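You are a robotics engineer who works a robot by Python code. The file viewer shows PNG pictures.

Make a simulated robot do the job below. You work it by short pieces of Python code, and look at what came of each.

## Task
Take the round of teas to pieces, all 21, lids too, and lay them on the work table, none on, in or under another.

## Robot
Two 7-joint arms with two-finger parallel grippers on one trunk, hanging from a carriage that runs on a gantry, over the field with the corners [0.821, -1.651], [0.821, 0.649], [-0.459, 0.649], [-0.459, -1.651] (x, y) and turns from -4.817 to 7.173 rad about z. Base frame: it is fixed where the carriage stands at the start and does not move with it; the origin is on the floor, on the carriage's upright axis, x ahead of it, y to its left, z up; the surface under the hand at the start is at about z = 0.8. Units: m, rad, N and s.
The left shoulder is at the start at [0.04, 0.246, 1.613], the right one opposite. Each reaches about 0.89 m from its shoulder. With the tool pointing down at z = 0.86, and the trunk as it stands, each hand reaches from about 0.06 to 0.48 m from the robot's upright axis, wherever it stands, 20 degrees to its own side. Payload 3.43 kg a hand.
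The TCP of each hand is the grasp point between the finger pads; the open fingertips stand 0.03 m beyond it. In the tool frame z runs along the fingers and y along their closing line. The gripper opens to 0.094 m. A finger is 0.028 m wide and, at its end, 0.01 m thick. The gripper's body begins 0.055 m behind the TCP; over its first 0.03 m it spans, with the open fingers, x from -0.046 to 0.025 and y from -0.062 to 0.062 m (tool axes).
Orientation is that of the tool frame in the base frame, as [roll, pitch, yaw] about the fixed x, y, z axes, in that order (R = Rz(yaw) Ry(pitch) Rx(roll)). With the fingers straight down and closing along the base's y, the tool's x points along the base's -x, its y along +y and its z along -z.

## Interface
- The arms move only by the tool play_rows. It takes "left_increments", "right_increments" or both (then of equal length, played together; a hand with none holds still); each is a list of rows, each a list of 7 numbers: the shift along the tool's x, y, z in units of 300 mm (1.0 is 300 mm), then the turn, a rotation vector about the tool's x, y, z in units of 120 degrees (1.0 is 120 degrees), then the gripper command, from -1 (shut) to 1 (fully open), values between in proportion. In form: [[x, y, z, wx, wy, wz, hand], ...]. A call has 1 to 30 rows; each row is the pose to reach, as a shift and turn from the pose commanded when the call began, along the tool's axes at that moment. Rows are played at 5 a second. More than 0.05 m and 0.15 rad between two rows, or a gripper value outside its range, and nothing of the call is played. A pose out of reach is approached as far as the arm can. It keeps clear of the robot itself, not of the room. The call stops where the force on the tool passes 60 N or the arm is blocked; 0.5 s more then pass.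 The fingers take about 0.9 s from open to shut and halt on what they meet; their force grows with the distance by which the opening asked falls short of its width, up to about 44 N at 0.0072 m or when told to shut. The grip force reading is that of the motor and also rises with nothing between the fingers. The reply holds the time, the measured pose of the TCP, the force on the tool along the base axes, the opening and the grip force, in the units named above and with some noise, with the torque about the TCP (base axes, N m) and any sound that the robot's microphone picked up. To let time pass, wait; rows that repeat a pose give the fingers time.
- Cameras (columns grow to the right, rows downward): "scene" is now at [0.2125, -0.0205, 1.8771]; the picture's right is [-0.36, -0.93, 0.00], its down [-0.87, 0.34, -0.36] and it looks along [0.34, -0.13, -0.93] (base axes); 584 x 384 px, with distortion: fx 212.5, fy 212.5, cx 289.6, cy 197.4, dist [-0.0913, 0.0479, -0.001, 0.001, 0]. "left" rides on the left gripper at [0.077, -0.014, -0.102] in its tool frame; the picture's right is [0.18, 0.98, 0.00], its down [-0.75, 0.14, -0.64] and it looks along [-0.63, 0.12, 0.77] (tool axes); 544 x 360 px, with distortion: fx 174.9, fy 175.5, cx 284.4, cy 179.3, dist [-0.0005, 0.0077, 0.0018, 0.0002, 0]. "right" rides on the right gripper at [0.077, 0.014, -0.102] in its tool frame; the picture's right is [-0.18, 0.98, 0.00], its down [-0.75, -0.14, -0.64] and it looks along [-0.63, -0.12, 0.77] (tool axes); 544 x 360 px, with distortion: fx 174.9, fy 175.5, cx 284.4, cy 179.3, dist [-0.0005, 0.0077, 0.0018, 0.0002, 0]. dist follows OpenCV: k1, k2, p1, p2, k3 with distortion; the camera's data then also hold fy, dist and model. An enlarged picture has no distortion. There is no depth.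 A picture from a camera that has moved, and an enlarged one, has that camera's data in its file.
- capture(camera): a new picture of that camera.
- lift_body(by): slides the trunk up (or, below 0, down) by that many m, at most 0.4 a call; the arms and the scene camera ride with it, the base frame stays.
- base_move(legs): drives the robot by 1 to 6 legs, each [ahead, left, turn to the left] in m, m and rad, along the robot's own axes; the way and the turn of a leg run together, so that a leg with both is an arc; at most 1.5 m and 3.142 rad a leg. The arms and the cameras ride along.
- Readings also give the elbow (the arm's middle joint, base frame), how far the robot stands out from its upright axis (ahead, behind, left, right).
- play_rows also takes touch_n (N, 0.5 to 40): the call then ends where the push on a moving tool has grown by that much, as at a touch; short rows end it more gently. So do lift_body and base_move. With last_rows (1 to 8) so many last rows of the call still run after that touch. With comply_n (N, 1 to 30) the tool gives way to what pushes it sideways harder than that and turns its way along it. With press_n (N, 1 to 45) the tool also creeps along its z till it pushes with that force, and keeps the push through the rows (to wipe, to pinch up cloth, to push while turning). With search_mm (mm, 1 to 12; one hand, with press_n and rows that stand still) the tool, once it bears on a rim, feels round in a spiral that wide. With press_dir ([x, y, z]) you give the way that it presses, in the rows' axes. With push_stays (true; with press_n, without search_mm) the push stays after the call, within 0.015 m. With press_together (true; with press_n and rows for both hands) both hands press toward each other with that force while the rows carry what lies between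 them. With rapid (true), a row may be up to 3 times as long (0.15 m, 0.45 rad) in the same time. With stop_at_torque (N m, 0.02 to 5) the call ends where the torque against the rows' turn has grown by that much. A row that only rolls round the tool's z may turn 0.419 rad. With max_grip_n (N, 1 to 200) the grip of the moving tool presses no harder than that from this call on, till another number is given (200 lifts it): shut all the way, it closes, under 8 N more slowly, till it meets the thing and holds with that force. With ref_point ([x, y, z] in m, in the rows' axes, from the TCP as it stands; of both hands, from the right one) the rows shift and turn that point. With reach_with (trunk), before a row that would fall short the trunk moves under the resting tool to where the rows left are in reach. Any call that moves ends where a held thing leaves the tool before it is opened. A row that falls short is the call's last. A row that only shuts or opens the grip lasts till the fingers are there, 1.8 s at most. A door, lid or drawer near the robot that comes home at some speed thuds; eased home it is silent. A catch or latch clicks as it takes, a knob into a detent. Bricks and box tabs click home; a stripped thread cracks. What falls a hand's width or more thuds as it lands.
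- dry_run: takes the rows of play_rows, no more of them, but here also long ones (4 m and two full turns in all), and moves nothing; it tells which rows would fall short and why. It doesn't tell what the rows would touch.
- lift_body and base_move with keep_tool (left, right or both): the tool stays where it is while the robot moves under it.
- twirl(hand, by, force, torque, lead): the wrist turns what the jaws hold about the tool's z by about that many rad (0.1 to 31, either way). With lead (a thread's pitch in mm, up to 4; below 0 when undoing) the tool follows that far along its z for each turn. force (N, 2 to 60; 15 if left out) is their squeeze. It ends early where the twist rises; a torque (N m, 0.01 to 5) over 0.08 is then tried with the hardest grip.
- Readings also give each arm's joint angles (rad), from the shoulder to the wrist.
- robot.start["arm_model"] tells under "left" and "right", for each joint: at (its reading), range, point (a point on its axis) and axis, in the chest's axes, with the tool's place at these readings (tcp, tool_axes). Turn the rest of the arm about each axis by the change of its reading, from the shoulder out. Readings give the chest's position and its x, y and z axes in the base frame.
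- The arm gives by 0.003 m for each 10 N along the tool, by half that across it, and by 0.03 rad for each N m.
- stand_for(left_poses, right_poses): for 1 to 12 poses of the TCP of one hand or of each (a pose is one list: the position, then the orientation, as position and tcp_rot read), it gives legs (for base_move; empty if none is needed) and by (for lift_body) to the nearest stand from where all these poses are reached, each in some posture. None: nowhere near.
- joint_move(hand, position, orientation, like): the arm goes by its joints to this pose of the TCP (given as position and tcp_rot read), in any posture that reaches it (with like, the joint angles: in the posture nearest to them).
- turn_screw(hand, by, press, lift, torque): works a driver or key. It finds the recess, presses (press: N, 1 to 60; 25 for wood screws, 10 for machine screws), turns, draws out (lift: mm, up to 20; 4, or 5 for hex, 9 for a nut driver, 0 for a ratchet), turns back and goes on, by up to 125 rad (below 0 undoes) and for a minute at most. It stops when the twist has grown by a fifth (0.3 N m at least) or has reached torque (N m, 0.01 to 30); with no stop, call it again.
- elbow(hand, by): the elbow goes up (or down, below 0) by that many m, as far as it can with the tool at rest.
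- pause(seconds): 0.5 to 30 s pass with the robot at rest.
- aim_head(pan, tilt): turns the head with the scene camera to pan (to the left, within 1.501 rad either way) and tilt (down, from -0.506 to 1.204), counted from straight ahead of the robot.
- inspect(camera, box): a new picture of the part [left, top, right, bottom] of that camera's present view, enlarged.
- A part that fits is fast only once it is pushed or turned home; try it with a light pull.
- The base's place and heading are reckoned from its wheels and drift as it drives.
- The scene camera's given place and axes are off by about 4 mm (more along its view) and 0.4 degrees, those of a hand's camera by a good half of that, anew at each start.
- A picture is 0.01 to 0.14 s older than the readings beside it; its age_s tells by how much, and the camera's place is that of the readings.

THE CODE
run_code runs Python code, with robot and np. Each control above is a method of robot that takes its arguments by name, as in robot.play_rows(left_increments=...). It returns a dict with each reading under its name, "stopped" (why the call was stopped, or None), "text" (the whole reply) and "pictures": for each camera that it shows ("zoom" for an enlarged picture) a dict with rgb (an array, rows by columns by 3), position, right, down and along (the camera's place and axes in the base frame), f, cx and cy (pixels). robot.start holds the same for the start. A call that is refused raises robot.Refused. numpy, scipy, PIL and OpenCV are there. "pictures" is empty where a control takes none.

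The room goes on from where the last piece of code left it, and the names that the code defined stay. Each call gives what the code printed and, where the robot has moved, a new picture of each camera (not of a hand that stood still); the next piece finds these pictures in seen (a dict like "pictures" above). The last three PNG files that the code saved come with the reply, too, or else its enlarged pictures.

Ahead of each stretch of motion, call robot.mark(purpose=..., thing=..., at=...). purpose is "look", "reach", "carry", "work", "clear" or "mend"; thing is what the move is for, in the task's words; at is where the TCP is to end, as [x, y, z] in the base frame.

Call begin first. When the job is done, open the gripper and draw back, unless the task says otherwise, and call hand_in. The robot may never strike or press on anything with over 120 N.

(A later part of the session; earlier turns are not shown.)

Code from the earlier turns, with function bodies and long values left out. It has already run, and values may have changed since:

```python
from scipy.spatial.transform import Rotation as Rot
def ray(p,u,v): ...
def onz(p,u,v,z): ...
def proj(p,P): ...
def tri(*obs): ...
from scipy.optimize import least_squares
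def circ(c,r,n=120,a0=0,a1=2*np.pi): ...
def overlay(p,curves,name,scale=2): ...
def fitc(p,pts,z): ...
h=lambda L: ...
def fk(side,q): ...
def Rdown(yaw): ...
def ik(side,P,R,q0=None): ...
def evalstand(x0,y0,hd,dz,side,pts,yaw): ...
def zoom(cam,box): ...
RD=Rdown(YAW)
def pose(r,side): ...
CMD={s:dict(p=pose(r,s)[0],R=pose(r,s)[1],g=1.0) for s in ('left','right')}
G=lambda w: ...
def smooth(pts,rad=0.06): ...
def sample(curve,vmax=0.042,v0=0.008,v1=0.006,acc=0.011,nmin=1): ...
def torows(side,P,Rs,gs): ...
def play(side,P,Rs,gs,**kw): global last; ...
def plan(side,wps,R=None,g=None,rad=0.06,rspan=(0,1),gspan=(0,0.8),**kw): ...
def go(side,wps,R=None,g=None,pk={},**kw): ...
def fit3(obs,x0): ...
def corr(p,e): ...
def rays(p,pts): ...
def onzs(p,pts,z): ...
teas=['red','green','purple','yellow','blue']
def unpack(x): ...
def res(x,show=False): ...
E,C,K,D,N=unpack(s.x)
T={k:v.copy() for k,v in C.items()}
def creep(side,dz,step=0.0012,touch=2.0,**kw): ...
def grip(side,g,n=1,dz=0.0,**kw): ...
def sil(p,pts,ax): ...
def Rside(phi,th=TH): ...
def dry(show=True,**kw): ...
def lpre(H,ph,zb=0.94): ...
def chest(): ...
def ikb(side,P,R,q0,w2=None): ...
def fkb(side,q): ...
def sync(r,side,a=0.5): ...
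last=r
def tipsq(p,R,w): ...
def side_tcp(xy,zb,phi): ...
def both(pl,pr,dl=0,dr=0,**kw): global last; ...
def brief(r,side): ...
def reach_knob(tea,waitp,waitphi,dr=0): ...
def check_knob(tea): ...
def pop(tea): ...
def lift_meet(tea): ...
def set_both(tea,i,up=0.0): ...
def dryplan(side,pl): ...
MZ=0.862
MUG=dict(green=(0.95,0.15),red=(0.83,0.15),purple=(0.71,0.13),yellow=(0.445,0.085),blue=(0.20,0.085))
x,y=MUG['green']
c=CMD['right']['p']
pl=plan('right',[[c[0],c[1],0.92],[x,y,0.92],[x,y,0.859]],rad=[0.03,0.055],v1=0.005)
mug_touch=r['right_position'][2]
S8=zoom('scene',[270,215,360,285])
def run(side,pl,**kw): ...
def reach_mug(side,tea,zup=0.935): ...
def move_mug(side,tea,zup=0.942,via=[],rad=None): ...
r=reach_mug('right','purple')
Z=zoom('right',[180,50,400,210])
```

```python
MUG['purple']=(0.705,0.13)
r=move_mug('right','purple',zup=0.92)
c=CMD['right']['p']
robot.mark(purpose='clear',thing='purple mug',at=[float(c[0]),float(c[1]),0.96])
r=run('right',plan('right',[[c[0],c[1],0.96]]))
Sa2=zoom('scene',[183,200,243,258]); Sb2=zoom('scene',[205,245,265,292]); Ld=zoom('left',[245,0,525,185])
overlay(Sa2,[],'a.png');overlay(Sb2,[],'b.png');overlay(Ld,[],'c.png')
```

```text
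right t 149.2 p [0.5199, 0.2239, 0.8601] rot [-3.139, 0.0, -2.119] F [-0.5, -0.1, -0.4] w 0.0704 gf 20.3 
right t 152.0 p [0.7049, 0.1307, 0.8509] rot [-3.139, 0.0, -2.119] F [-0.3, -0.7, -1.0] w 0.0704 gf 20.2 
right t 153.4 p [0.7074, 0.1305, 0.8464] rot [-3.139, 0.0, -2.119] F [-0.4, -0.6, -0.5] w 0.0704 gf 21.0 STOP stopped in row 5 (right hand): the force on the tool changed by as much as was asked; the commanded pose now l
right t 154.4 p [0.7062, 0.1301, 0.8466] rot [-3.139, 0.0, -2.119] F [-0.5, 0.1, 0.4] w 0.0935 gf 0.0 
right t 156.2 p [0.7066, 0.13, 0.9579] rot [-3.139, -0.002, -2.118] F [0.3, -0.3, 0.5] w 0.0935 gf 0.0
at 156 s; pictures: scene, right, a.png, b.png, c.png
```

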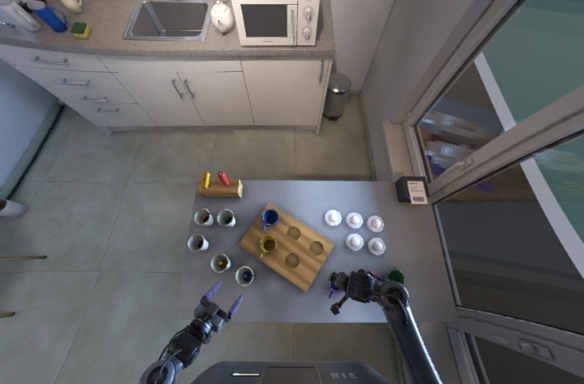

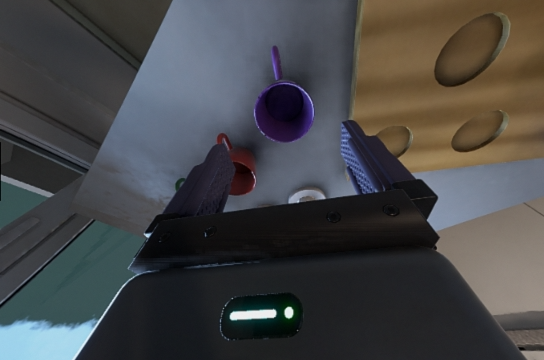

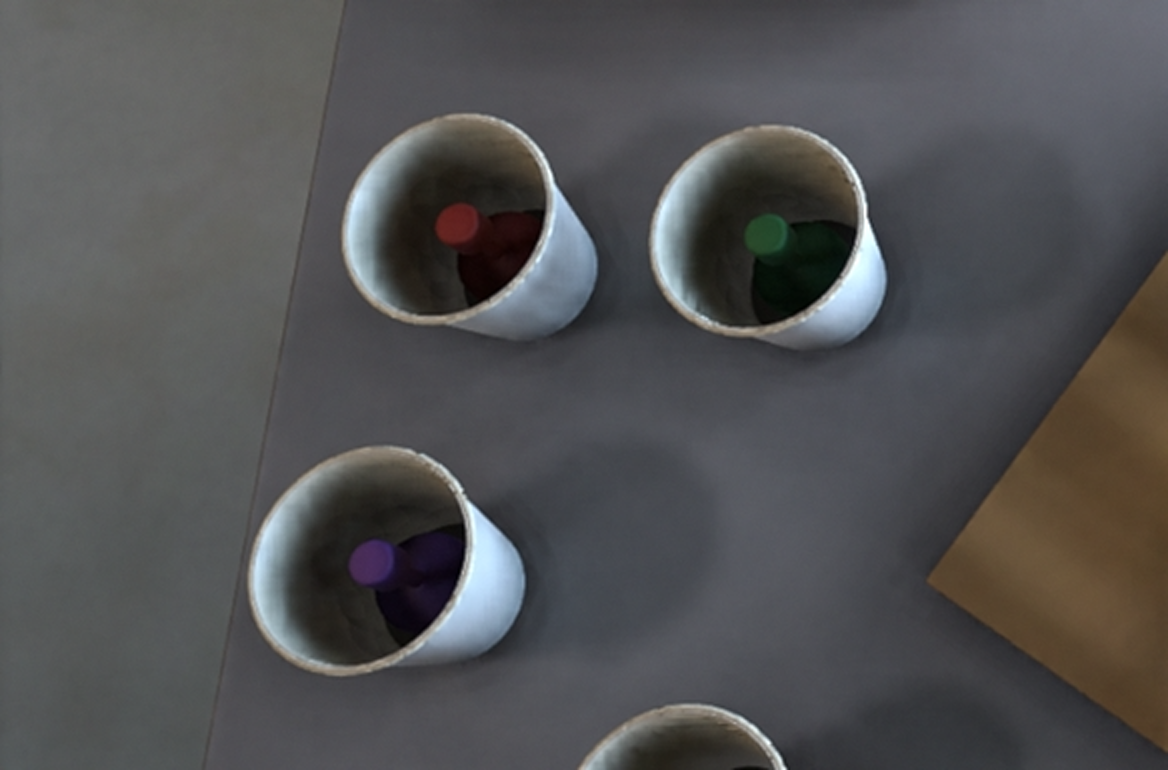

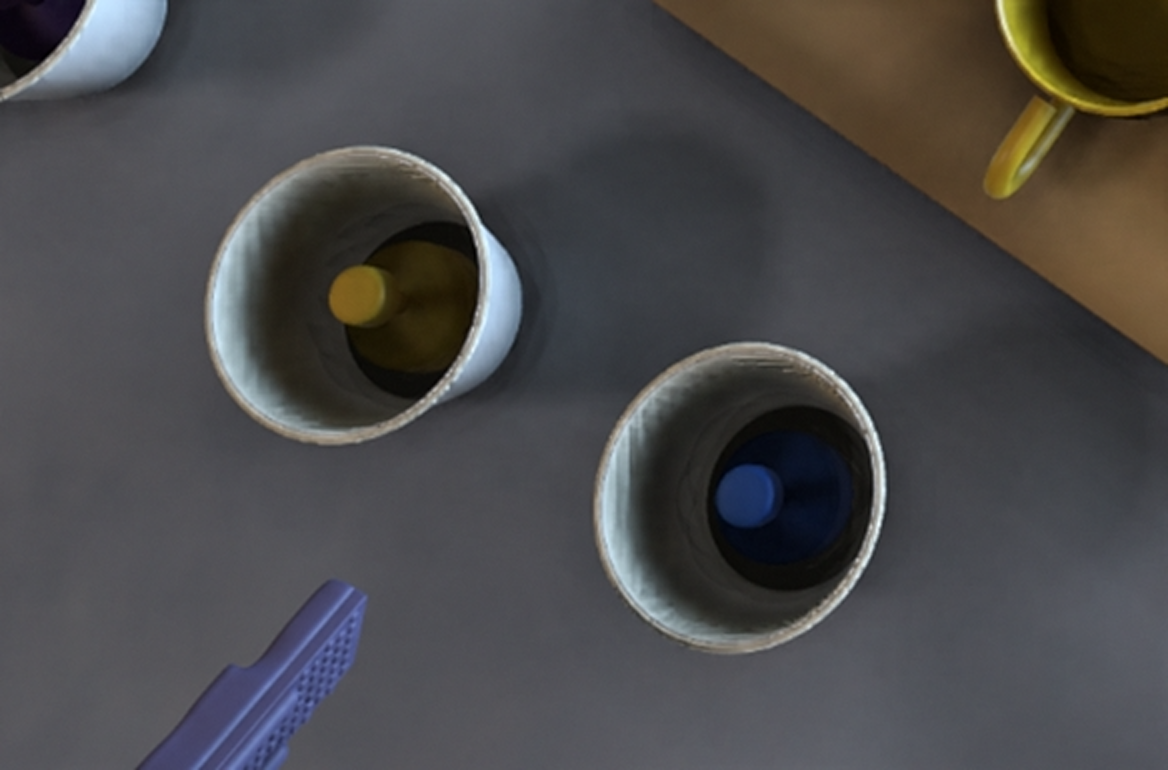

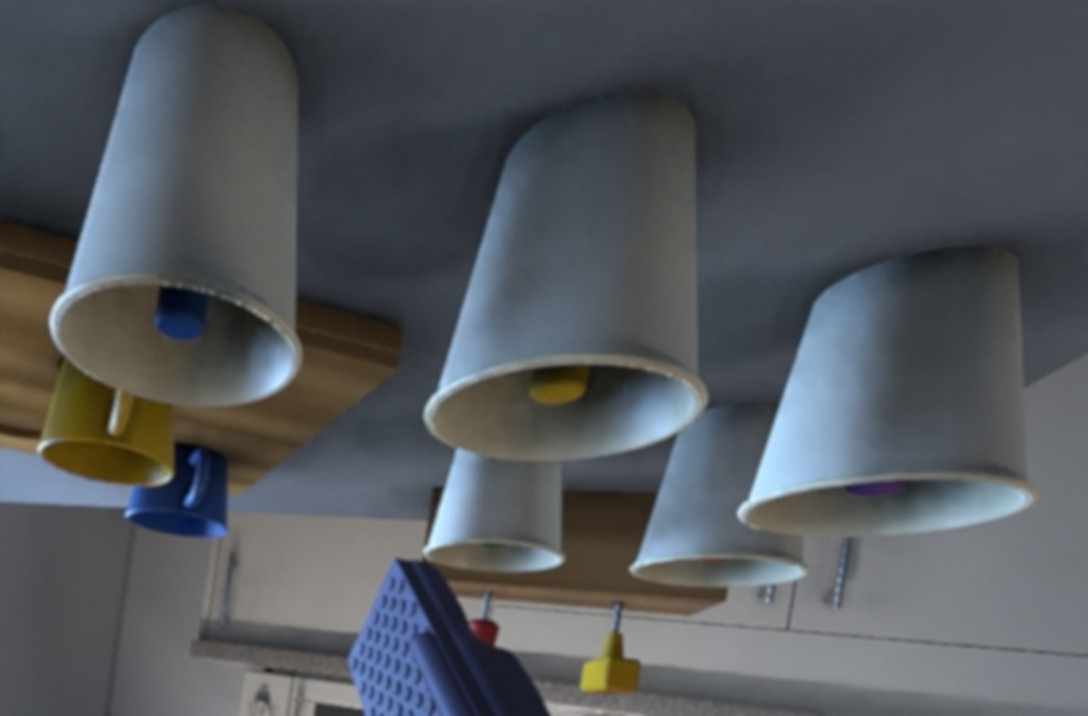

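```python
Lf=zoom('left',[185,100,405,230]); overlay(Lf,[],'a.png')
pLf,RLf=pose(last,'left'); wLf=last['left_gripper_width']
rimS=dict(red=(Sa2,[(344,235),(370,165),(420,124),(470,115),(530,145),(552,200),(535,260),(490,305),(430,323),(370,297)]),
 green=(Sa2,[(652,245),(675,180),(720,138),(772,127),(835,152),(865,210),(845,272),(800,318),(745,334),(680,308)]),
 purple=(Sa2,[(250,578),(275,510),(325,464),(385,448),(440,470),(470,535),(455,600),(405,652),(340,673),(280,648)]),
 yellow=(Sb2,[(208,305),(232,230),(290,170),(365,148),(440,175),(482,245),(475,335),(420,410),(335,442),(250,405)]),
 blue=(Sb2,[(596,505),(620,425),(680,365),(750,344),(830,372),(882,460),(870,550),(815,620),(730,652),(635,605)]))
stemS=dict(red=(457,225),green=(766,235),purple=(372,563),yellow=(357,295),blue=(745,496))
rimL=dict(blue=[(52,325),(75,292),(145,277),(230,293),(285,330),(299,360),(275,393),(215,405),(130,392),(70,358)],
 yellow=[(426,413),(460,382),(540,360),(620,358),(690,378),(705,400),(670,432),(580,457),(500,457),(445,440)],
 purple=[(741,513),(780,495),(880,479),(980,477),(1034,492),(1000,515),(900,532),(800,532)],
 green=[(425,553),(450,543),(500,541),(563,558),(540,569),(480,569)],red=[(631,570),(670,559),(740,556),(806,569),(770,583),(690,584)])
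stemL=dict(blue=(180,325),yellow=(557,392))
for t,(p,q) in rimS.items():
    pc=corr(p,E['scene']); P=onzs(pc,h(q),0.877)[:,:2]; c,rr,sd=fitc(pc,h(q),0.877)
    print(t,c,round(rr,4),np.round((np.linalg.norm(P-c[:2],axis=1)-rr)*1000,1),[onzs(pc,h([stemS[t]]),z)[0,:2]-c[:2] for z in (0.865,0.87)])
```

```text
red [0.118  0.4003 0.877 ] 0.0355 [-0.6 -0.8  0.6  0.9 -0.2 -0.5 -0.6  0.2  1.1 -0.1] [array([-0.0017,  0.0005]), array([ 0.0004, -0.0008])]
green [0.2236 0.3975 0.877 ] 0.0356 [ 0.  -1.   0.3  0.3  0.1  0.6 -1.2 -0.2  0.7  0.3] [array([-0.0008,  0.001 ]), array([ 0.0008, -0.0004])]
purple [0.1081 0.2858 0.877 ] 0.0353 [ 0.2 -0.9 -0.3  0.7  0.4 -0.3 -0.4 -0.4  0.7  0.2] [array([-0.0016,  0.0004]), array([ 0.0006, -0.0003])]
yellow [0.2205 0.2045 0.877 ] 0.036 [ 0.1 -0.2  0.1  0.4  0.  -0.4 -0.3  0.3  0.6 -0.7] [array([-0.0014, -0.    ]), array([ 0.0002, -0.0003])]
blue [0.3269 0.1563 0.877 ] 0.0364 [ 0.3 -0.  -0.2  0.2 -0.1  0.1 -0.1 -0.2  0.5 -0.6] [array([-0.0013, -0.0002]), array([-0.0003, -0.0003])]
at 156 s; pictures: a.png
```

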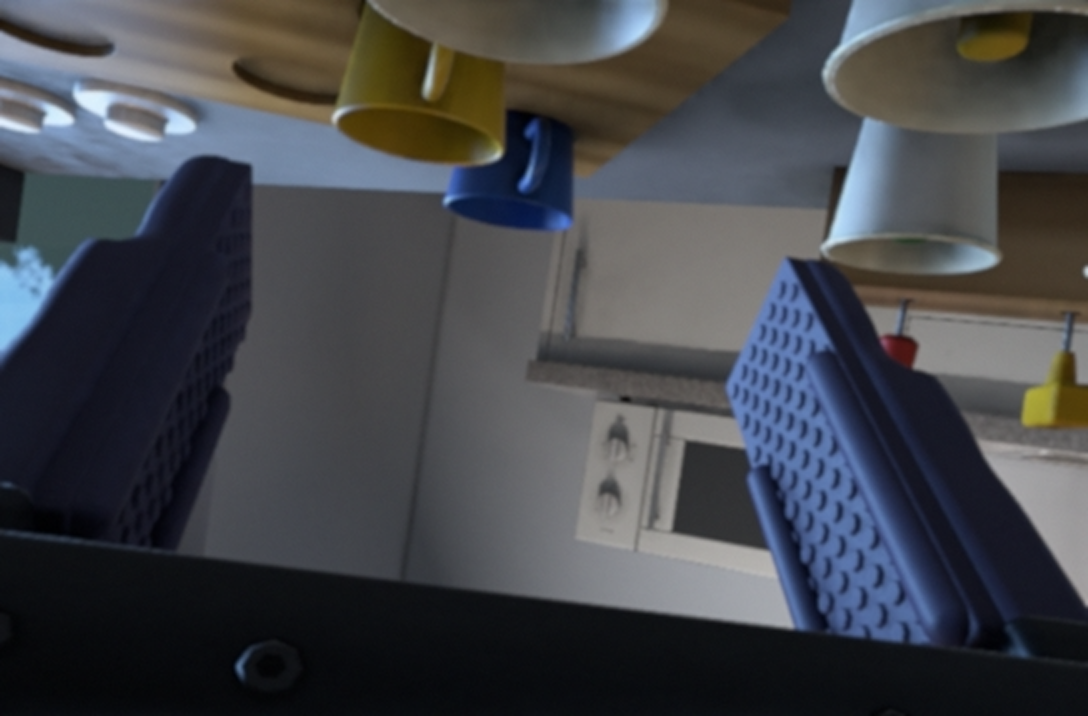

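```python
CC={t:fitc(corr(p,E['scene']),h(q),0.877)[0][:2] for t,(p,q) in rimS.items()}
KIN=dict(red=(0.1196,0.3983),green=(0.2234,0.398),purple=(0.1098,0.2882),yellow=(0.2193,0.2041),blue=(0.3256,0.1548))
CC={t:(CC[t]+np.array(KIN[t]))/2 for t in CC}
def pxd(p,curve,pts):
    q=proj(p,curve); pts=np.array(pts); D=np.linalg.norm(pts[:,None]-q[None],axis=2); j=D.argmin(1)
    tn=q[(j+1)%len(q)]-q[j-1]; tn/=np.linalg.norm(tn,axis=1)[:,None]
    d=pts-q[j]; return d[:,0]*tn[:,1]-d[:,1]*tn[:,0]
def resL(x,show=False):
    e=x[:6]; zr,rr,zs,wadd=x[6:10]; dC=x[10:20].reshape(5,2); out=[]
    p=corr(Ld,e); pf=corr(Lf,e)
    for i,t in enumerate(teas): out.append(pxd(p,circ([*(CC[t]+dC[i]),zr],rr,721)[:-1],h(rimL[t]))/1.0)
    for t in stemL: out.append((proj(p,[*(CC[t]+dC[teas.index(t)]),zs])[0]-h([stemL[t]])[0])/2)
    out.append(pxd(pf,circ([*T['yellow'],.869],.0357,721)[:-1],h([(333,115),(360,143),(420,160),(480,164),(505,150)]))/2)
    out.append(pxd(pf,circ([*T['blue'],.869],.0357,721)[:-1],h([(444,203),(470,220),(520,229),(560,229),(573,220)]))/2)
    for (u,v),sx,sy in [((250,164),1,-1),((250,325),-1,-1),((787,259),1,1),((727,390),-1,1)]:
        out.append((proj(pf,pLf+RLf@[sx*0.014,sy*(wLf/2+wadd),0.029])[0]-h([(u,v)])[0])/1.5)
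    out+=[e/([.003]*3+[.008]*3),dC.ravel()/0.0015,[wadd/0.002]]
    if show:
        for o in out: print(np.round(o,1))
    return np.concatenate(out)
s=least_squares(resL,np.r_[np.zeros(6),.877,.0355,.869,0.001,np.zeros(10)],diff_step=None,x_scale=0.002); resL(s.x,True); print(s.x)
EL=s.x[:6]
```

```text
[ 0.4  0.9  0.1  0.8 -0.2 -0.2]
[ 0.2  0.3 -0.3  0.4 -0.5 -0.3]
[ 0.1  1.1  0.5 -0.6 -0.   1.3  0.5  0.6]
[-0.4 -0.1 -0.3 -0.4  0.  -0.4  0.7 -0.5 -0.8 -0. ]
[ 0.1 -0.  -0.6 -0.5  0.7  0.1 -0.9 -0.4 -0.2  0.2]
[-0.3  0.3]
[ 0.  -0.3]
[-0.3  1.1  1.1  0.6 -0.6]
[ 0.   0.2  0.4  0.4 -0.1]
[0.1 0.6]
[ 0.  -1.8]
[ 0.1 -0.6]
[-0.2  0.4]
[-0.6 -1.2  1.9 -1.2 -0.5  0.1]
[ 0.   0.8  0.   0.3 -0.  -0.7  0.8 -0.8 -0.4  0.1]
[0.5]
[-0.0018 -0.0035  0.0057 -0.0093 -0.004   0.001   0.8788  0.0358  0.8712  0.0009  0.0001  0.0011  0.      0.0004 -0.     -0.001   0.0012 -0.0012
 -0.0006  0.0001]
at 156 s; pictures: none, as the robot has not moved
```

```python
E['left']=EL
INF=dict(blue=(0.31,0.058),yellow=(0.105,0.10),purple=(0.11,0.19),red=(0.195,0.30),green=(0.31,0.45))
qL=np.array(last['left_joint angles']); print(qL)
for P in [[*CC['blue'],0.965],[*CC['blue'],0.887],[*INF['blue'],0.975],[*INF['yellow'],0.975],[*CC['red'],0.975],[*INF['green'],0.885]]:
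    for w2 in (0.0,0.1,0.2,0.3):
        q,e=ikb('left',np.array(P),RD,np.array([-0.5,0.1,0,1.9,0,-1.6,0.3]),w2); print(np.round(P,3),np.round(q,2),e)
```

```text
[-1.1    0.33   0.002  2.014 -0.25   0.021 -0.012]
[0.326 0.156 0.965] [-0.47  0.06 -0.    2.02 -1.2  -1.52  0.69] 0.0019
[0.326 0.156 0.965] [-0.53  0.11 -0.08  2.06 -0.81 -1.5   0.38] 0.0001
[0.326 0.156 0.965] [-0.56  0.2  -0.35  2.09  0.31 -1.49 -0.45] 0.0001
[0.326 0.156 0.965] [-0.48  0.23 -0.51  2.06  0.88 -1.5  -0.87] 0.0018
[0.326 0.156 0.887] [-0.54 -0.   -0.25  1.82  0.44 -1.27 -0.76] 0.0
[0.326 0.156 0.887] [-0.53  0.1  -0.27  1.83  0.2  -1.29 -0.45] 0.0
[0.326 0.156 0.887] [-0.51  0.2  -0.29  1.84 -0.11 -1.3  -0.09] 0.0
[0.326 0.156 0.887] [-0.45  0.3  -0.32  1.83 -0.41 -1.28  0.27] 0.0
[0.31  0.058 0.975] [-0.84  0.   -0.35  2.21  1.02 -1.27 -1.31] 0.0002
[0.31  0.058 0.975] [-0.84  0.1  -0.39  2.22  0.93 -1.29 -1.12] 0.0001
[0.31  0.058 0.975] [-0.84  0.2  -0.41  2.23  0.75 -1.31 -0.87] 0.0001
[0.31  0.058 0.975] [-0.86  0.3  -0.38  2.24  0.44 -1.33 -0.51] 0.0002
[0.105 0.1   0.975] [-0.42 -0.11  0.38  2.    1.47 -1.63 -2.41] 0.0032
[0.105 0.1   0.975] [-0.42 -0.1   0.38  2.    1.47 -1.64 -2.4 ] 0.0059
[0.105 0.1   0.975] [-0.43 -0.09  0.37  2.    1.47 -1.64 -2.39] 0.0086
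[0.105 0.1   0.975] [-0.43 -0.08  0.36  2.    1.47 -1.65 -2.38] 0.0112
[0.119 0.399 0.975] [ 0.16  0.05  0.33  1.44 -0.04 -1.61 -0.84] 0.0004
[0.119 0.399 0.975] [ 0.22  0.09  0.46  1.35 -0.84 -1.6  -0.18] 0.0001
[0.119 0.399 0.975] [ 0.29  0.17  0.44  1.23 -1.27 -1.54  0.25] 0.0004
[0.119 0.399 0.975] [ 0.32  0.29  0.29  1.16 -1.45 -1.4   0.54] 0.0004
[0.31  0.45  0.885] [ 0.33  0.   -0.12  0.97 -0.14 -1.3  -0.3 ] 0.0
[0.31  0.45  0.885] [ 0.4   0.1  -0.23  0.91 -0.56 -1.23  0.16] 0.0
[0.31  0.45  0.885] [ 0.53  0.2  -0.48  0.79 -0.86 -1.04  0.58] 0.0
[0.31  0.45  0.885] [ 0.8   0.28 -1.19  0.7  -1.02 -0.52  1.14] 0.0003
at 156 s; pictures: none, as the robot has not moved
```

```python
Pb=np.array([*CC['blue'],0.975])
qb,e=ikb('left',Pb,RD,np.array([-0.55,0.17,-0.27,2.08,0,-1.49,-0.2]),0.17); print(qb,e)
low=9
for t in np.linspace(0,1,11):
    p,R,pts=fkb('left',qL+(qb-qL)*t)
    tips=[p+R@[a,s*0.052,0.03] for s in (-1,1) for a in (-.014,.014)]; cam=p+R@[0.085,-0.014,-0.11]
    low=min(low,min(q[2] for q in tips),cam[2]-0.025); print(round(t,1),p,round(min(q[2] for q in tips),3))
assert low>0.895
robot.mark(purpose='reach',thing='infuser of the blue tea',at=[*map(float,CC['blue']),0.887])
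r=robot.joint_move(hand='left',position=list(map(float,Pb)),orientation=list(map(float,Rot.from_matrix(RD).as_euler('xyz'))),like=list(map(float,qb))); last=r
brief(r,'left'); print(r['left_joint angles'])
CMD['left'].update(p=Pb.copy(),R=RD)
assert r['stopped'] is None and np.linalg.norm(pose(r,'left')[0]-Pb)<0.004
OW=0.026
r=run('left',plan('left',[[*CC['blue'],0.92]],g=G(OW),gspan=(0,0.2),vmax=0.014,v1=0.005))
def check_stem(t,name='a.png'):
    Z=zoom('left',[220,70,360,190]); pL,RL=pose(last,'left'); w=last['left_gripper_width']
    drop=np.array([pL+RL@[a,s*w/2,0.03] for s in (-1,1) for a in np.linspace(-.014,.014,8)]); drop[:,2]=0.870
    overlay(corr(Z,EL),[circ([*CC[t],.878],.0358),circ([*CC[t],.870],.0075,30),drop],name,2); return Z
Z=check_stem('blue')
```

```text
[-0.5843  0.1702 -0.2409  2.1243 -0.1055 -1.5182 -0.149 ] 0.0
0.0 [0.2846 0.0869 0.9703] 0.941
0.1 [0.289  0.0993 0.9586] 0.927
0.2 [0.293  0.1106 0.9494] 0.916
0.3 [0.2969 0.1206 0.9429] 0.908
0.4 [0.3008 0.1294 0.9391] 0.904
0.5 [0.3048 0.1368 0.9382] 0.903
0.6 [0.3088 0.143  0.94  ] 0.905
0.7 [0.313  0.1479 0.9446] 0.91
0.8 [0.3173 0.1516 0.952 ] 0.919
0.9 [0.3218 0.1542 0.9621] 0.93
1.0 [0.3263 0.1556 0.975 ] 0.945
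left t 158.8 p [0.3266, 0.1558, 0.9748] rot [3.14, 0.002, -2.109] F [0.8, -0.3, 0.0] w 0.0839 gf 0.1 
[-0.588, 0.166, -0.225, 2.124, -0.157, -1.513, -0.11]
left t 160.3 p [0.3265, 0.155, 0.9184] rot [3.139, -0.002, -2.114] F [0.2, 0.4, 0.3] w 0.069 gf 0.1
at 160 s; pictures: scene, left, a.png
```

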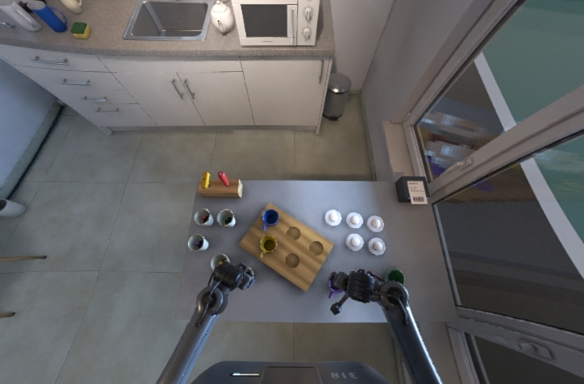

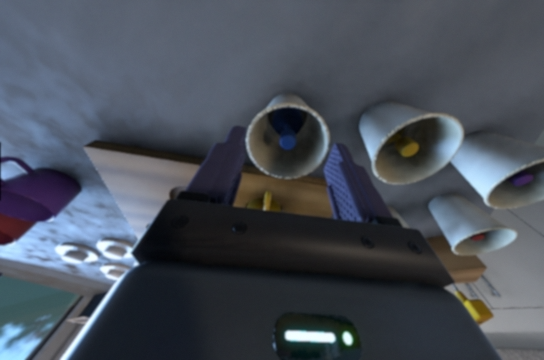

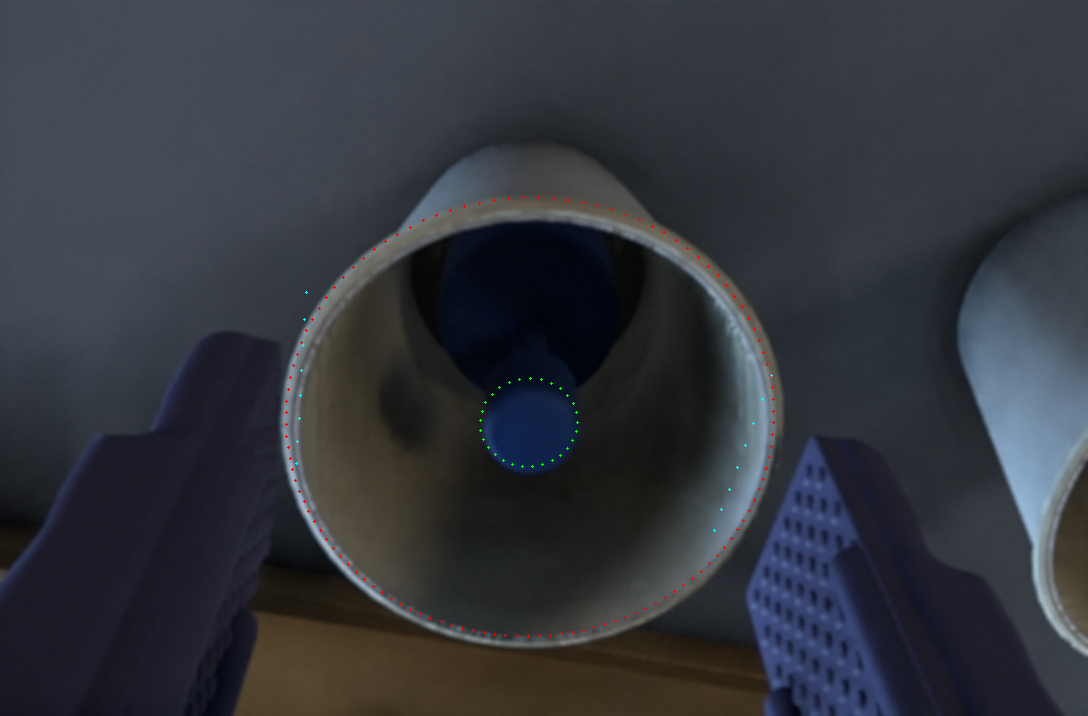

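```python
r=grip('left',G(OW),max_grip_n=25)
assert abs(r['left_gripper_width']-OW)<0.002
IZ=0.887
c=CMD['left']['p']; tgt=np.array([*CC['blue'],IZ])
pl=plan('left',[tgt],vmax=0.006,v0=0.005,v1=0.004)
r=run('left',pl,touch_n=2.5)
Z=check_stem('blue')
```

```text
left t 162.8 p [0.3259, 0.1546, 0.9202] rot [3.139, 0.0, -2.114] F [0.3, -0.7, -0.4] w 0.0257 gf 0.1 
left t 164.5 p [0.3256, 0.155, 0.8873] rot [3.139, -0.002, -2.114] F [0.2, 0.3, -0.5] w 0.0257 gf 0.1
at 165 s; pictures: scene, left, a.png
```

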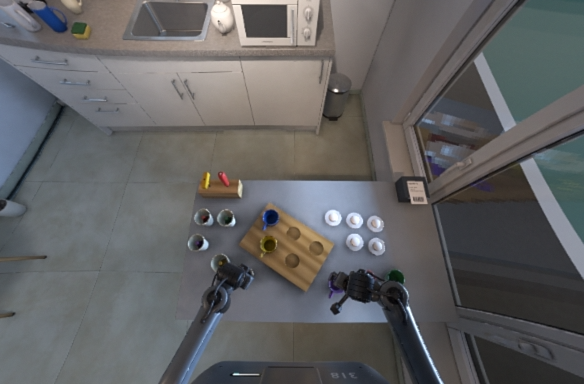

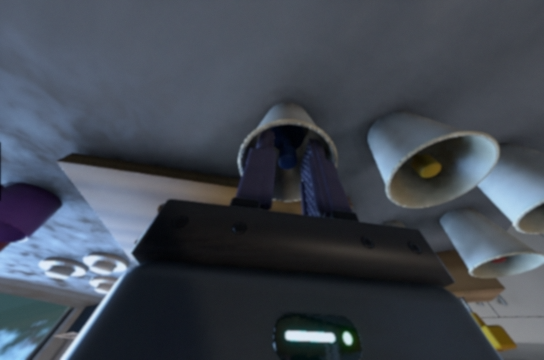

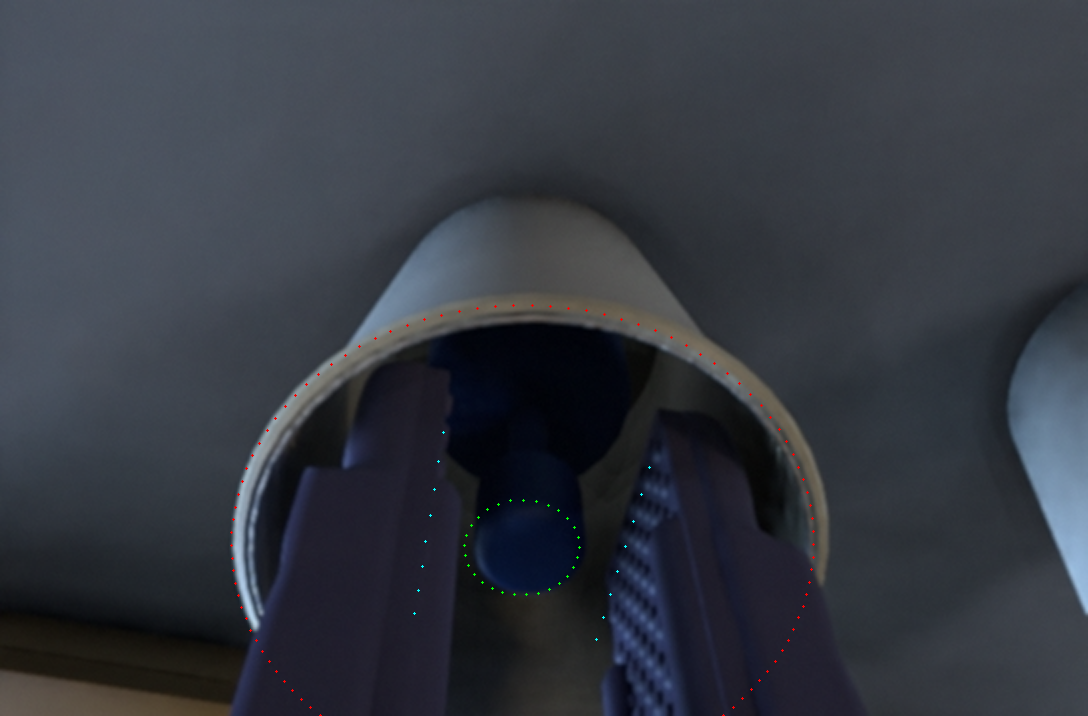

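```python
ZUP=0.98
c=CMD['left']['p']; x,y=INF['blue']
dryplan('left',plan('left',[[c[0],c[1],ZUP],[x,y,ZUP],[x,y,0.88]],rad=[0.015,0.04]))
r=grip('left',-1,max_grip_n=22)
assert 0.008<r['left_gripper_width']<0.018
zg=r['left_position'][2]
robot.mark(purpose='carry',thing='infuser of the blue tea',at=[x,y,0.885])
r=run('left',plan('left',[[c[0],c[1],ZUP]],v0=0.005,vmax=0.025,v1=0.01))
Z=zoom('left',[220,50,360,190]); overlay(Z,[],'a.png')
pr_=robot.capture(camera='right')['pictures']['right']; print(proj(pr_,[c[0],c[1],0.92]))
```

```text
every row is in reach
left t 166.2 p [0.3254, 0.1555, 0.8874] rot [3.139, -0.002, -2.114] F [0.2, 0.8, -0.2] w 0.0139 gf 21.3 
left t 167.8 p [0.3255, 0.1556, 0.9786] rot [3.141, -0.002, -2.114] F [0.0, 0.1, 1.0] w 0.0138 gf 21.4 
[[ 7.5875e+09 -5.3228e+09]]
at 168 s; pictures: scene, left, a.png
```

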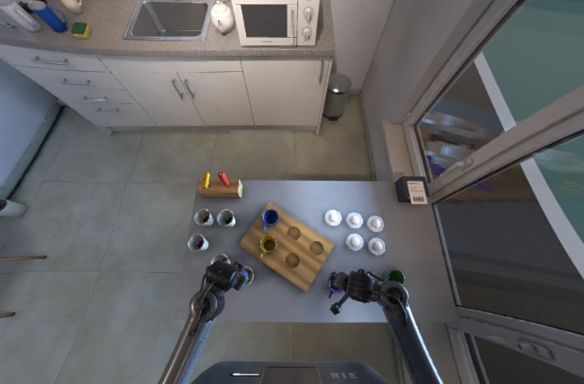

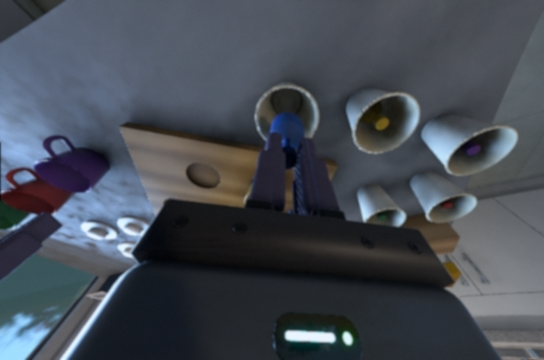

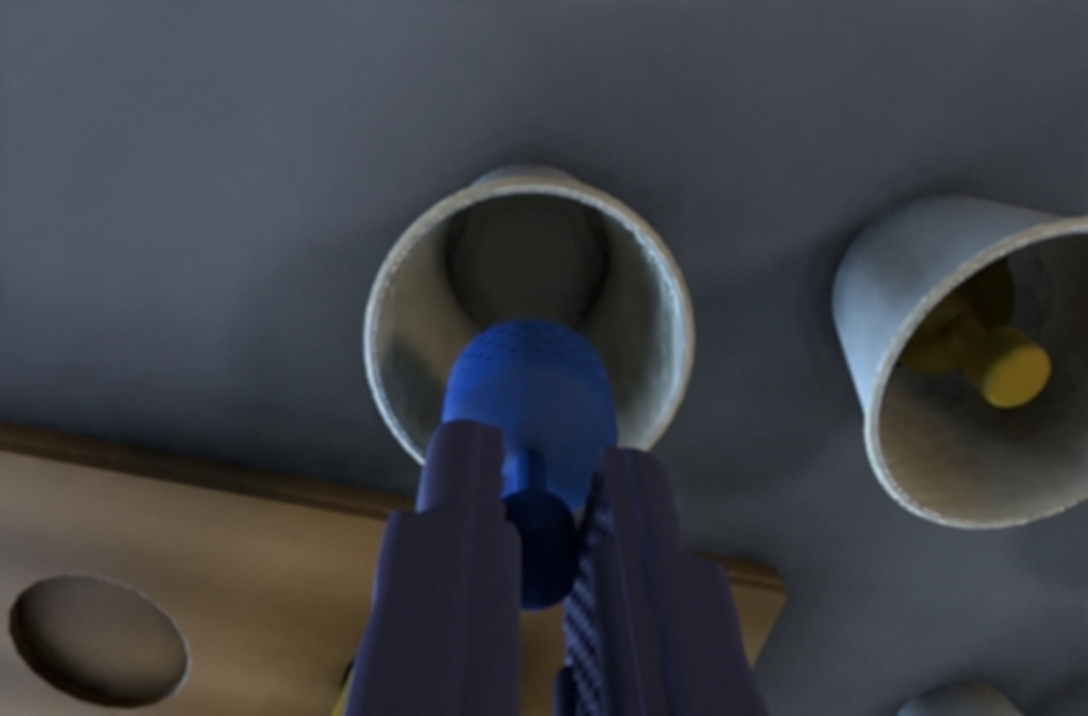

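```python
r=run('left',plan('left',[[x,y,ZUP],[x,y,zg+0.004]],rad=0.035,v1=0.004))
r=creep('left',-0.015,step=0.0015,touch=2.0)
assert r['stopped'] and 'force' in r['stopped']
inf_drop=zg-r['left_position'][2]; print(inf_drop)
robot.mark(purpose='clear',thing='infuser of the blue tea',at=r['left_position'])
r=grip('left',G(OW))
Z=zoom('left',[220,50,360,190]); overlay(Z,[],'a.png',1)
t='yellow'; c=CMD['left']['p']
dryplan('left',plan('left',[[c[0],c[1],0.935],[*CC[t],0.935],[*CC[t],0.918]],rad=[0.02,0.015]))
print(r['left_joint angles'])
```

```text
left t 169.7 p [0.3118, 0.0581, 0.8935] rot [3.141, -0.002, -2.114] F [0.1, 0.4, 0.2] w 0.0138 gf 21.5 
left t 171.8 p [0.311, 0.0576, 0.8837] rot [3.141, -0.002, -2.114] F [-0.1, 0.0, 0.0] w 0.0138 gf 21.6 STOP stopped in row 8 (left hand): the force on the tool changed by as much as was asked; the commanded pose now li
0.0036999999999999256
left t 172.8 p [0.311, 0.0576, 0.8837] rot [3.141, -0.002, -2.114] F [0.6, -0.2, 0.0] w 0.0254 gf 0.1 
every row is in reach
[-0.721, 0.365, -0.375, 1.93, -0.016, -1.14, -0.017]
at 173 s; pictures: scene, left, a.png
```

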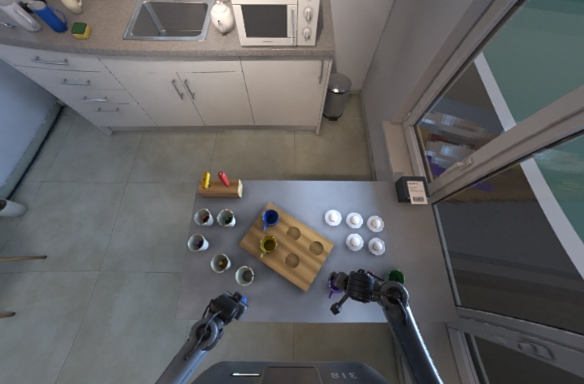

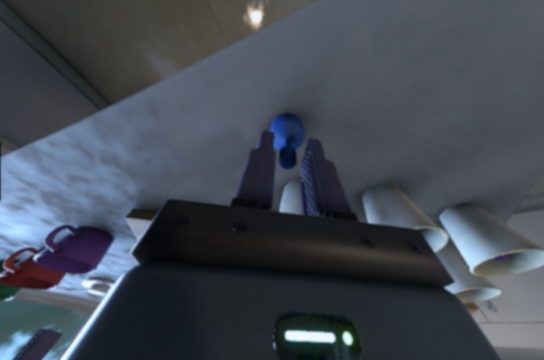

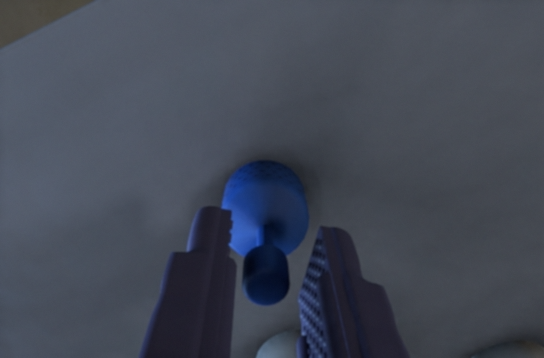

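```python
def reach_inf(t):
    c=CMD['left']['p']
    robot.mark(purpose='reach',thing=f'infuser of the {t} tea',at=[*map(float,CC[t]),IZ])
    r=run('left',plan('left',[[c[0],c[1],0.942],[*CC[t],0.942],[*CC[t],0.918]],rad=[0.028,0.02],v0=0.007,v1=0.005))
    print(r['left_joint angles'])
    Z=check_stem(t)
    x,y=INF[t]
    dry(left=[(np.array(p),RD) for p in ([*CC[t],IZ],[*CC[t],ZUP],[x,y,ZUP],[x,y,0.88])])
    return Z
def move_inf(t,off=(0,0)):
    xy=CC[t]+np.array(off); x,y=INF[t]
    r=run('left',plan('left',[[*xy,IZ]],vmax=0.006,v0=0.005,v1=0.004),touch_n=2.5)
    r=grip('left',-1,max_grip_n=22)
    assert 0.011<r['left_gripper_width']<0.017
    zg=r['left_position'][2]; c=CMD['left']['p']
    robot.mark(purpose='carry',thing=f'infuser of the {t} tea',at=[x,y,0.884])
    r=run('left',plan('left',[[c[0],c[1],ZUP+0.005],[x,y,ZUP+0.005],[x,y,zg]],rad=[0.018,0.03],v0=0.005,vmax=0.03,v1=0.004))
    assert r['left_gripper_width']>0.011
    r=creep('left',-0.0105,step=0.0015,touch=2.0)
    assert r['stopped'] and 'force' in r['stopped']
    robot.mark(purpose='clear',thing=f'infuser of the {t} tea',at=r['left_position'])
    r=grip('left',G(OW))
    Z=zoom('left',[220,50,360,190]); overlay(Z,[],'b.png',1)
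Z=reach_inf('yellow')
```

```text
left t 175.1 p [0.2194, 0.2063, 0.9183] rot [3.141, -0.004, -2.114] F [-0.1, 0.1, -0.4] w 0.0254 gf 0.1 
[-0.422, -0.024, 0.229, 1.845, -0.456, -1.414, -0.316]
every row is in reach
at 175 s; pictures: scene, left, a.png
```

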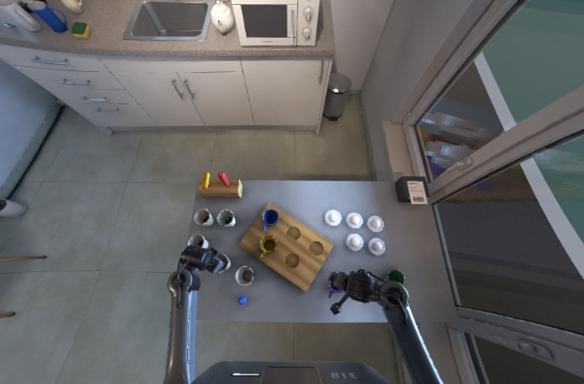

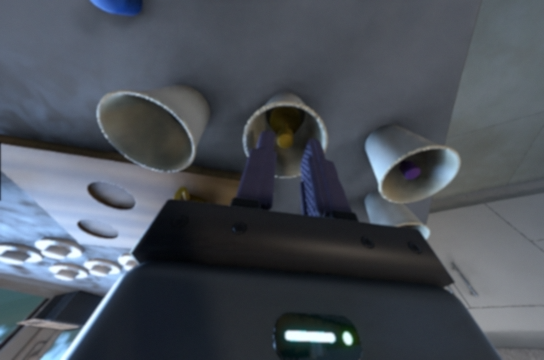

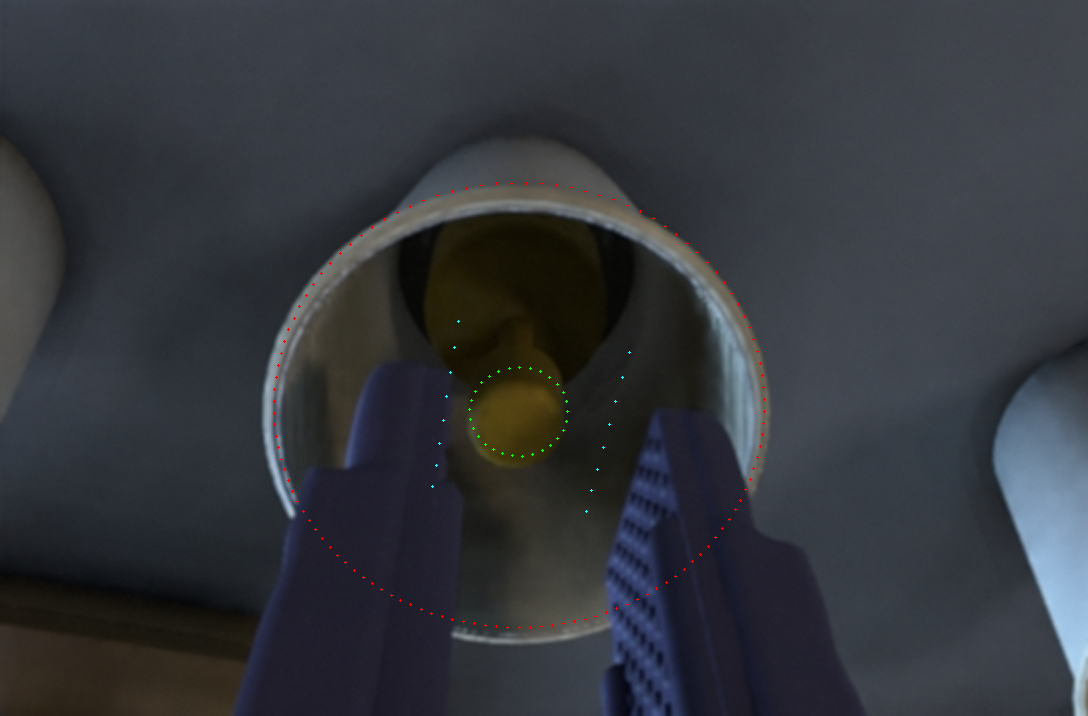

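```python
move_inf('yellow',(0.0012,0.001))
Z=reach_inf('purple')
```

```text
left t 176.8 p [0.2197, 0.205, 0.886] rot [3.141, -0.002, -2.114] F [-0.1, -1.1, 0.3] w 0.0254 gf 0.1 
left t 178.2 p [0.2198, 0.2046, 0.8862] rot [3.139, -0.002, -2.114] F [0.8, 0.0, 1.1] w 0.014 gf 21.7 
left t 183.5 p [0.1049, 0.0989, 0.885] rot [-3.141, 0.0, -2.116] F [-0.1, -0.5, -0.3] w 0.0139 gf 21.3 
left t 184.8 p [0.104, 0.0993, 0.8837] rot [-3.139, -0.002, -2.114] F [0.1, 0.0, 0.6] w 0.0139 gf 20.9 STOP stopped in row 4 (left hand): the force on the tool changed by as much as was asked; the commanded pose now li
left t 185.6 p [0.104, 0.0993, 0.8837] rot [-3.139, -0.002, -2.114] F [0.3, 0.2, 0.9] w 0.0253 gf 0.0 
left t 187.9 p [0.1111, 0.2874, 0.9171] rot [-3.138, -0.004, -2.114] F [-0.5, -0.3, -0.3] w 0.0253 gf 0.0 
[0.187, 0.899, -0.644, 1.459, -1.093, -0.611, 1.044]
every row is in reach
at 188 s; pictures: scene, left, b.png, a.png
```

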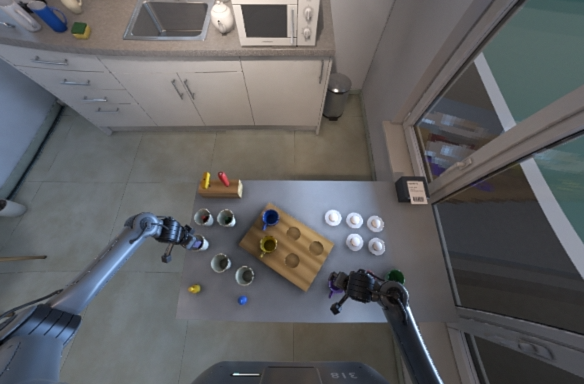

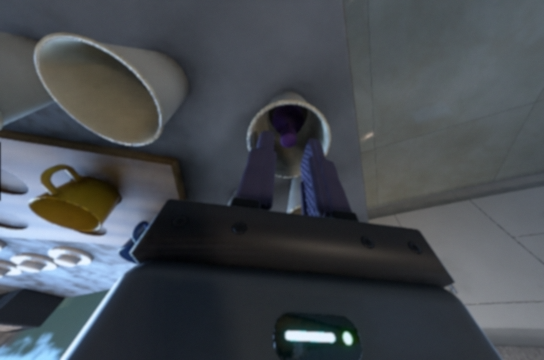

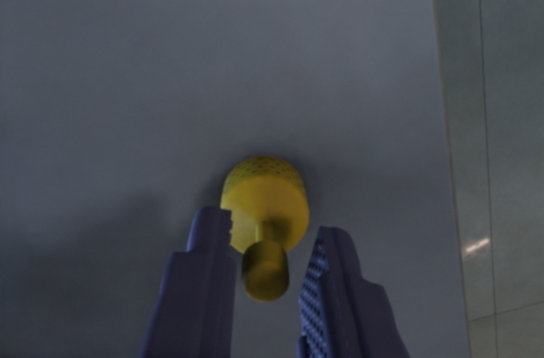

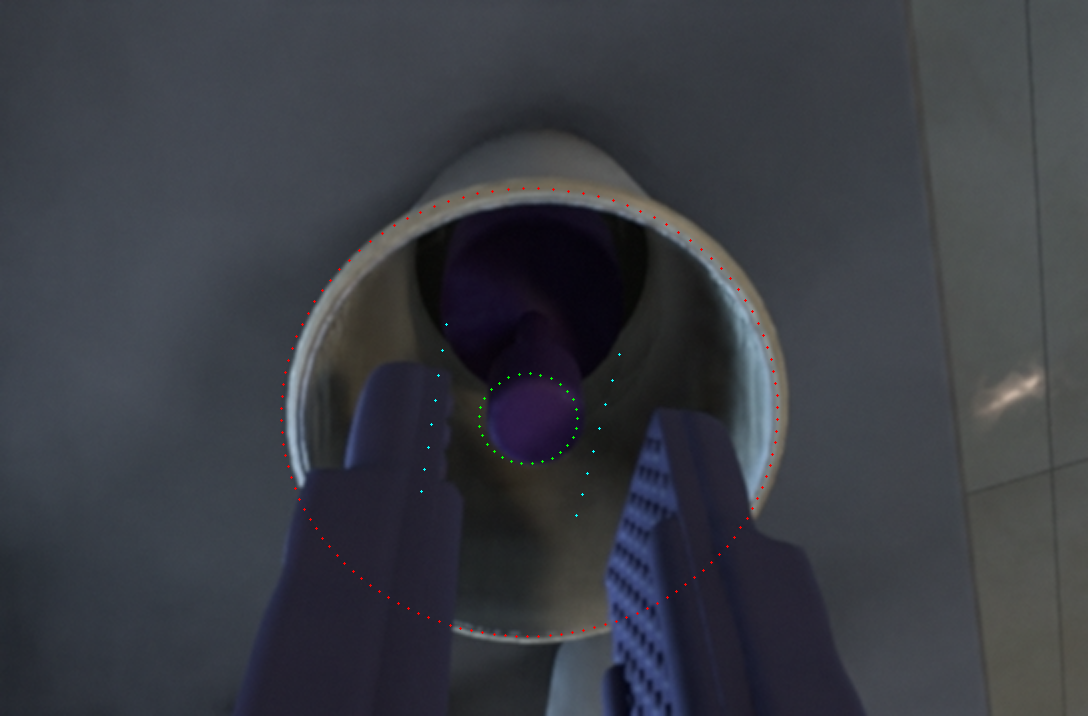

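```python
move_inf('purple',(-0.001,0.0005))
Z=reach_inf('red')
```

```text
left t 189.6 p [0.1085, 0.2879, 0.8862] rot [-3.139, -0.004, -2.114] F [-0.2, 0.1, 0.9] w 0.0253 gf 0.0 
left t 190.5 p [0.1085, 0.2878, 0.8861] rot [-3.139, -0.004, -2.114] F [-0.3, -0.4, 0.9] w 0.0142 gf 15.1 
left t 193.5 p [0.1108, 0.1895, 0.8863] rot [-3.141, -0.002, -2.115] F [0.6, 1.2, -0.2] w 0.0136 gf 21.3 
left t 194.9 p [0.1109, 0.1892, 0.8816] rot [-3.141, -0.004, -2.114] F [0.1, -0.4, 1.0] w 0.0136 gf 21.1 STOP stopped in row 4 (left hand): the force on the tool changed by as much as was asked; the commanded pose now li
left t 195.6 p [0.1109, 0.1891, 0.8816] rot [-3.141, -0.004, -2.114] F [0.0, -0.3, 0.0] w 0.0257 gf 0.0 
left t 198.1 p [0.1185, 0.4014, 0.9184] rot [-3.139, -0.002, -2.114] F [0.4, -0.7, -0.5] w 0.0257 gf 0.0 
[0.518, 0.665, -0.689, 1.007, -1.148, -0.644, 0.857]
every row is in reach
at 198 s; pictures: scene, left, b.png, a.png
```

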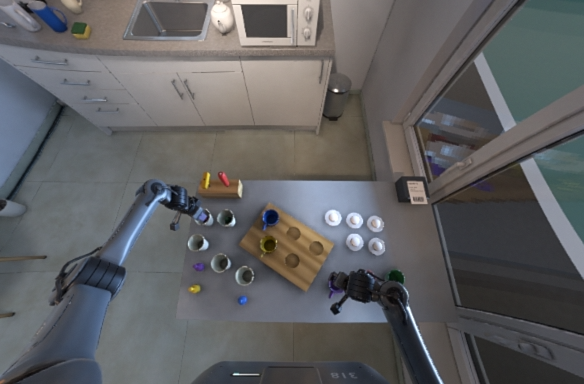

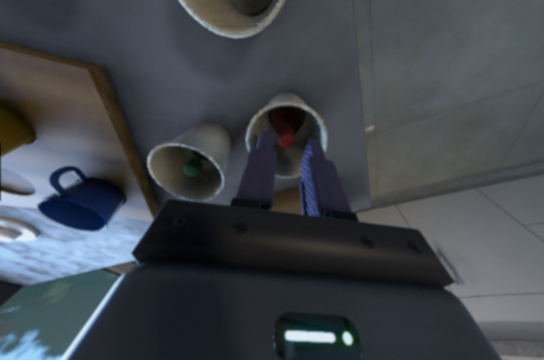

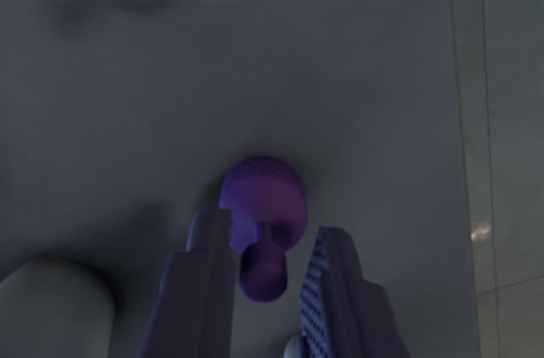

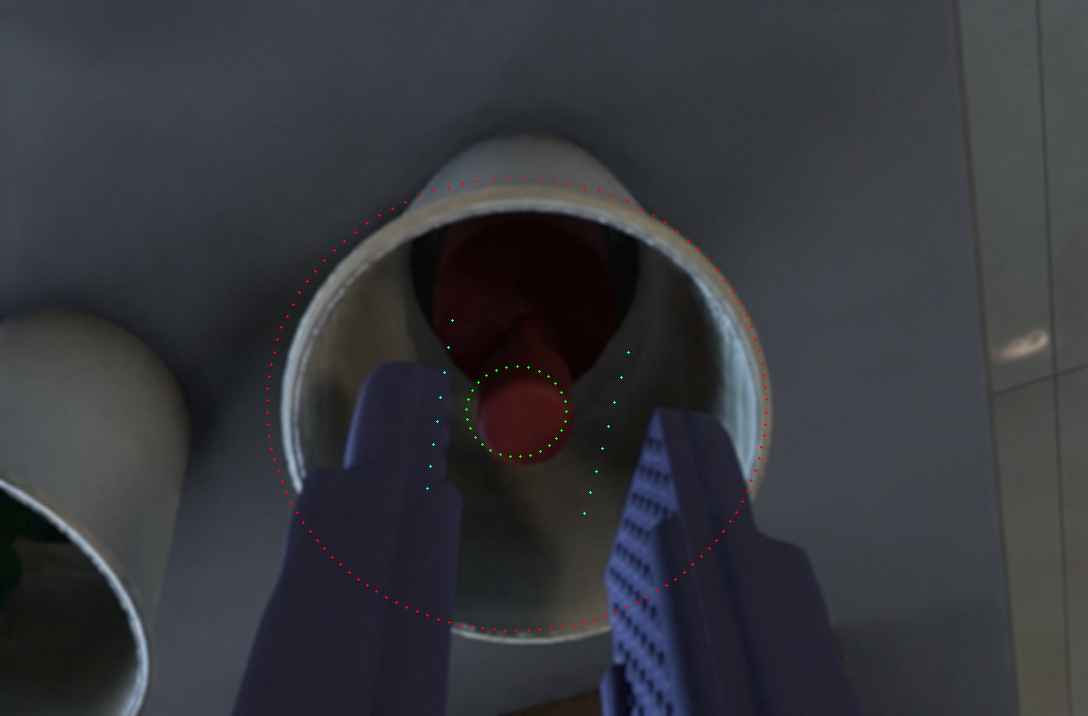

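```python
move_inf('red',(-0.0004,0.002))
Z=reach_inf('green')
```

```text
left t 199.8 p [0.1176, 0.4004, 0.8873] rot [-3.141, 0.0, -2.113] F [0.1, -0.6, 0.3] w 0.0257 gf 0.1 
left t 200.7 p [0.1177, 0.3999, 0.887] rot [-3.141, 0.0, -2.113] F [-0.5, 0.3, -0.4] w 0.014 gf 13.2 
left t 203.9 p [0.1951, 0.3004, 0.8862] rot [3.141, 0.0, -2.113] F [-0.2, -0.4, -0.2] w 0.0136 gf 20.5 
left t 205.2 p [0.1929, 0.3003, 0.8834] rot [-3.141, 0.0, -2.113] F [0.5, 0.1, 0.7] w 0.0136 gf 21.7 STOP stopped in row 4 (left hand): the force on the tool changed by as much as was asked; the commanded pose now li
left t 206.1 p [0.1929, 0.3003, 0.8834] rot [3.141, 0.0, -2.113] F [0.1, 0.6, -0.8] w 0.0252 gf 0.2 
left t 208.0 p [0.2255, 0.3981, 0.9158] rot [-3.141, -0.002, -2.113] F [0.1, -0.4, 0.4] w 0.0252 gf 0.0 
[0.611, 0.595, -0.967, 1.141, -1.15, -0.637, 1.183]
every row is in reach
at 208 s; pictures: scene, left, b.png, a.png
```

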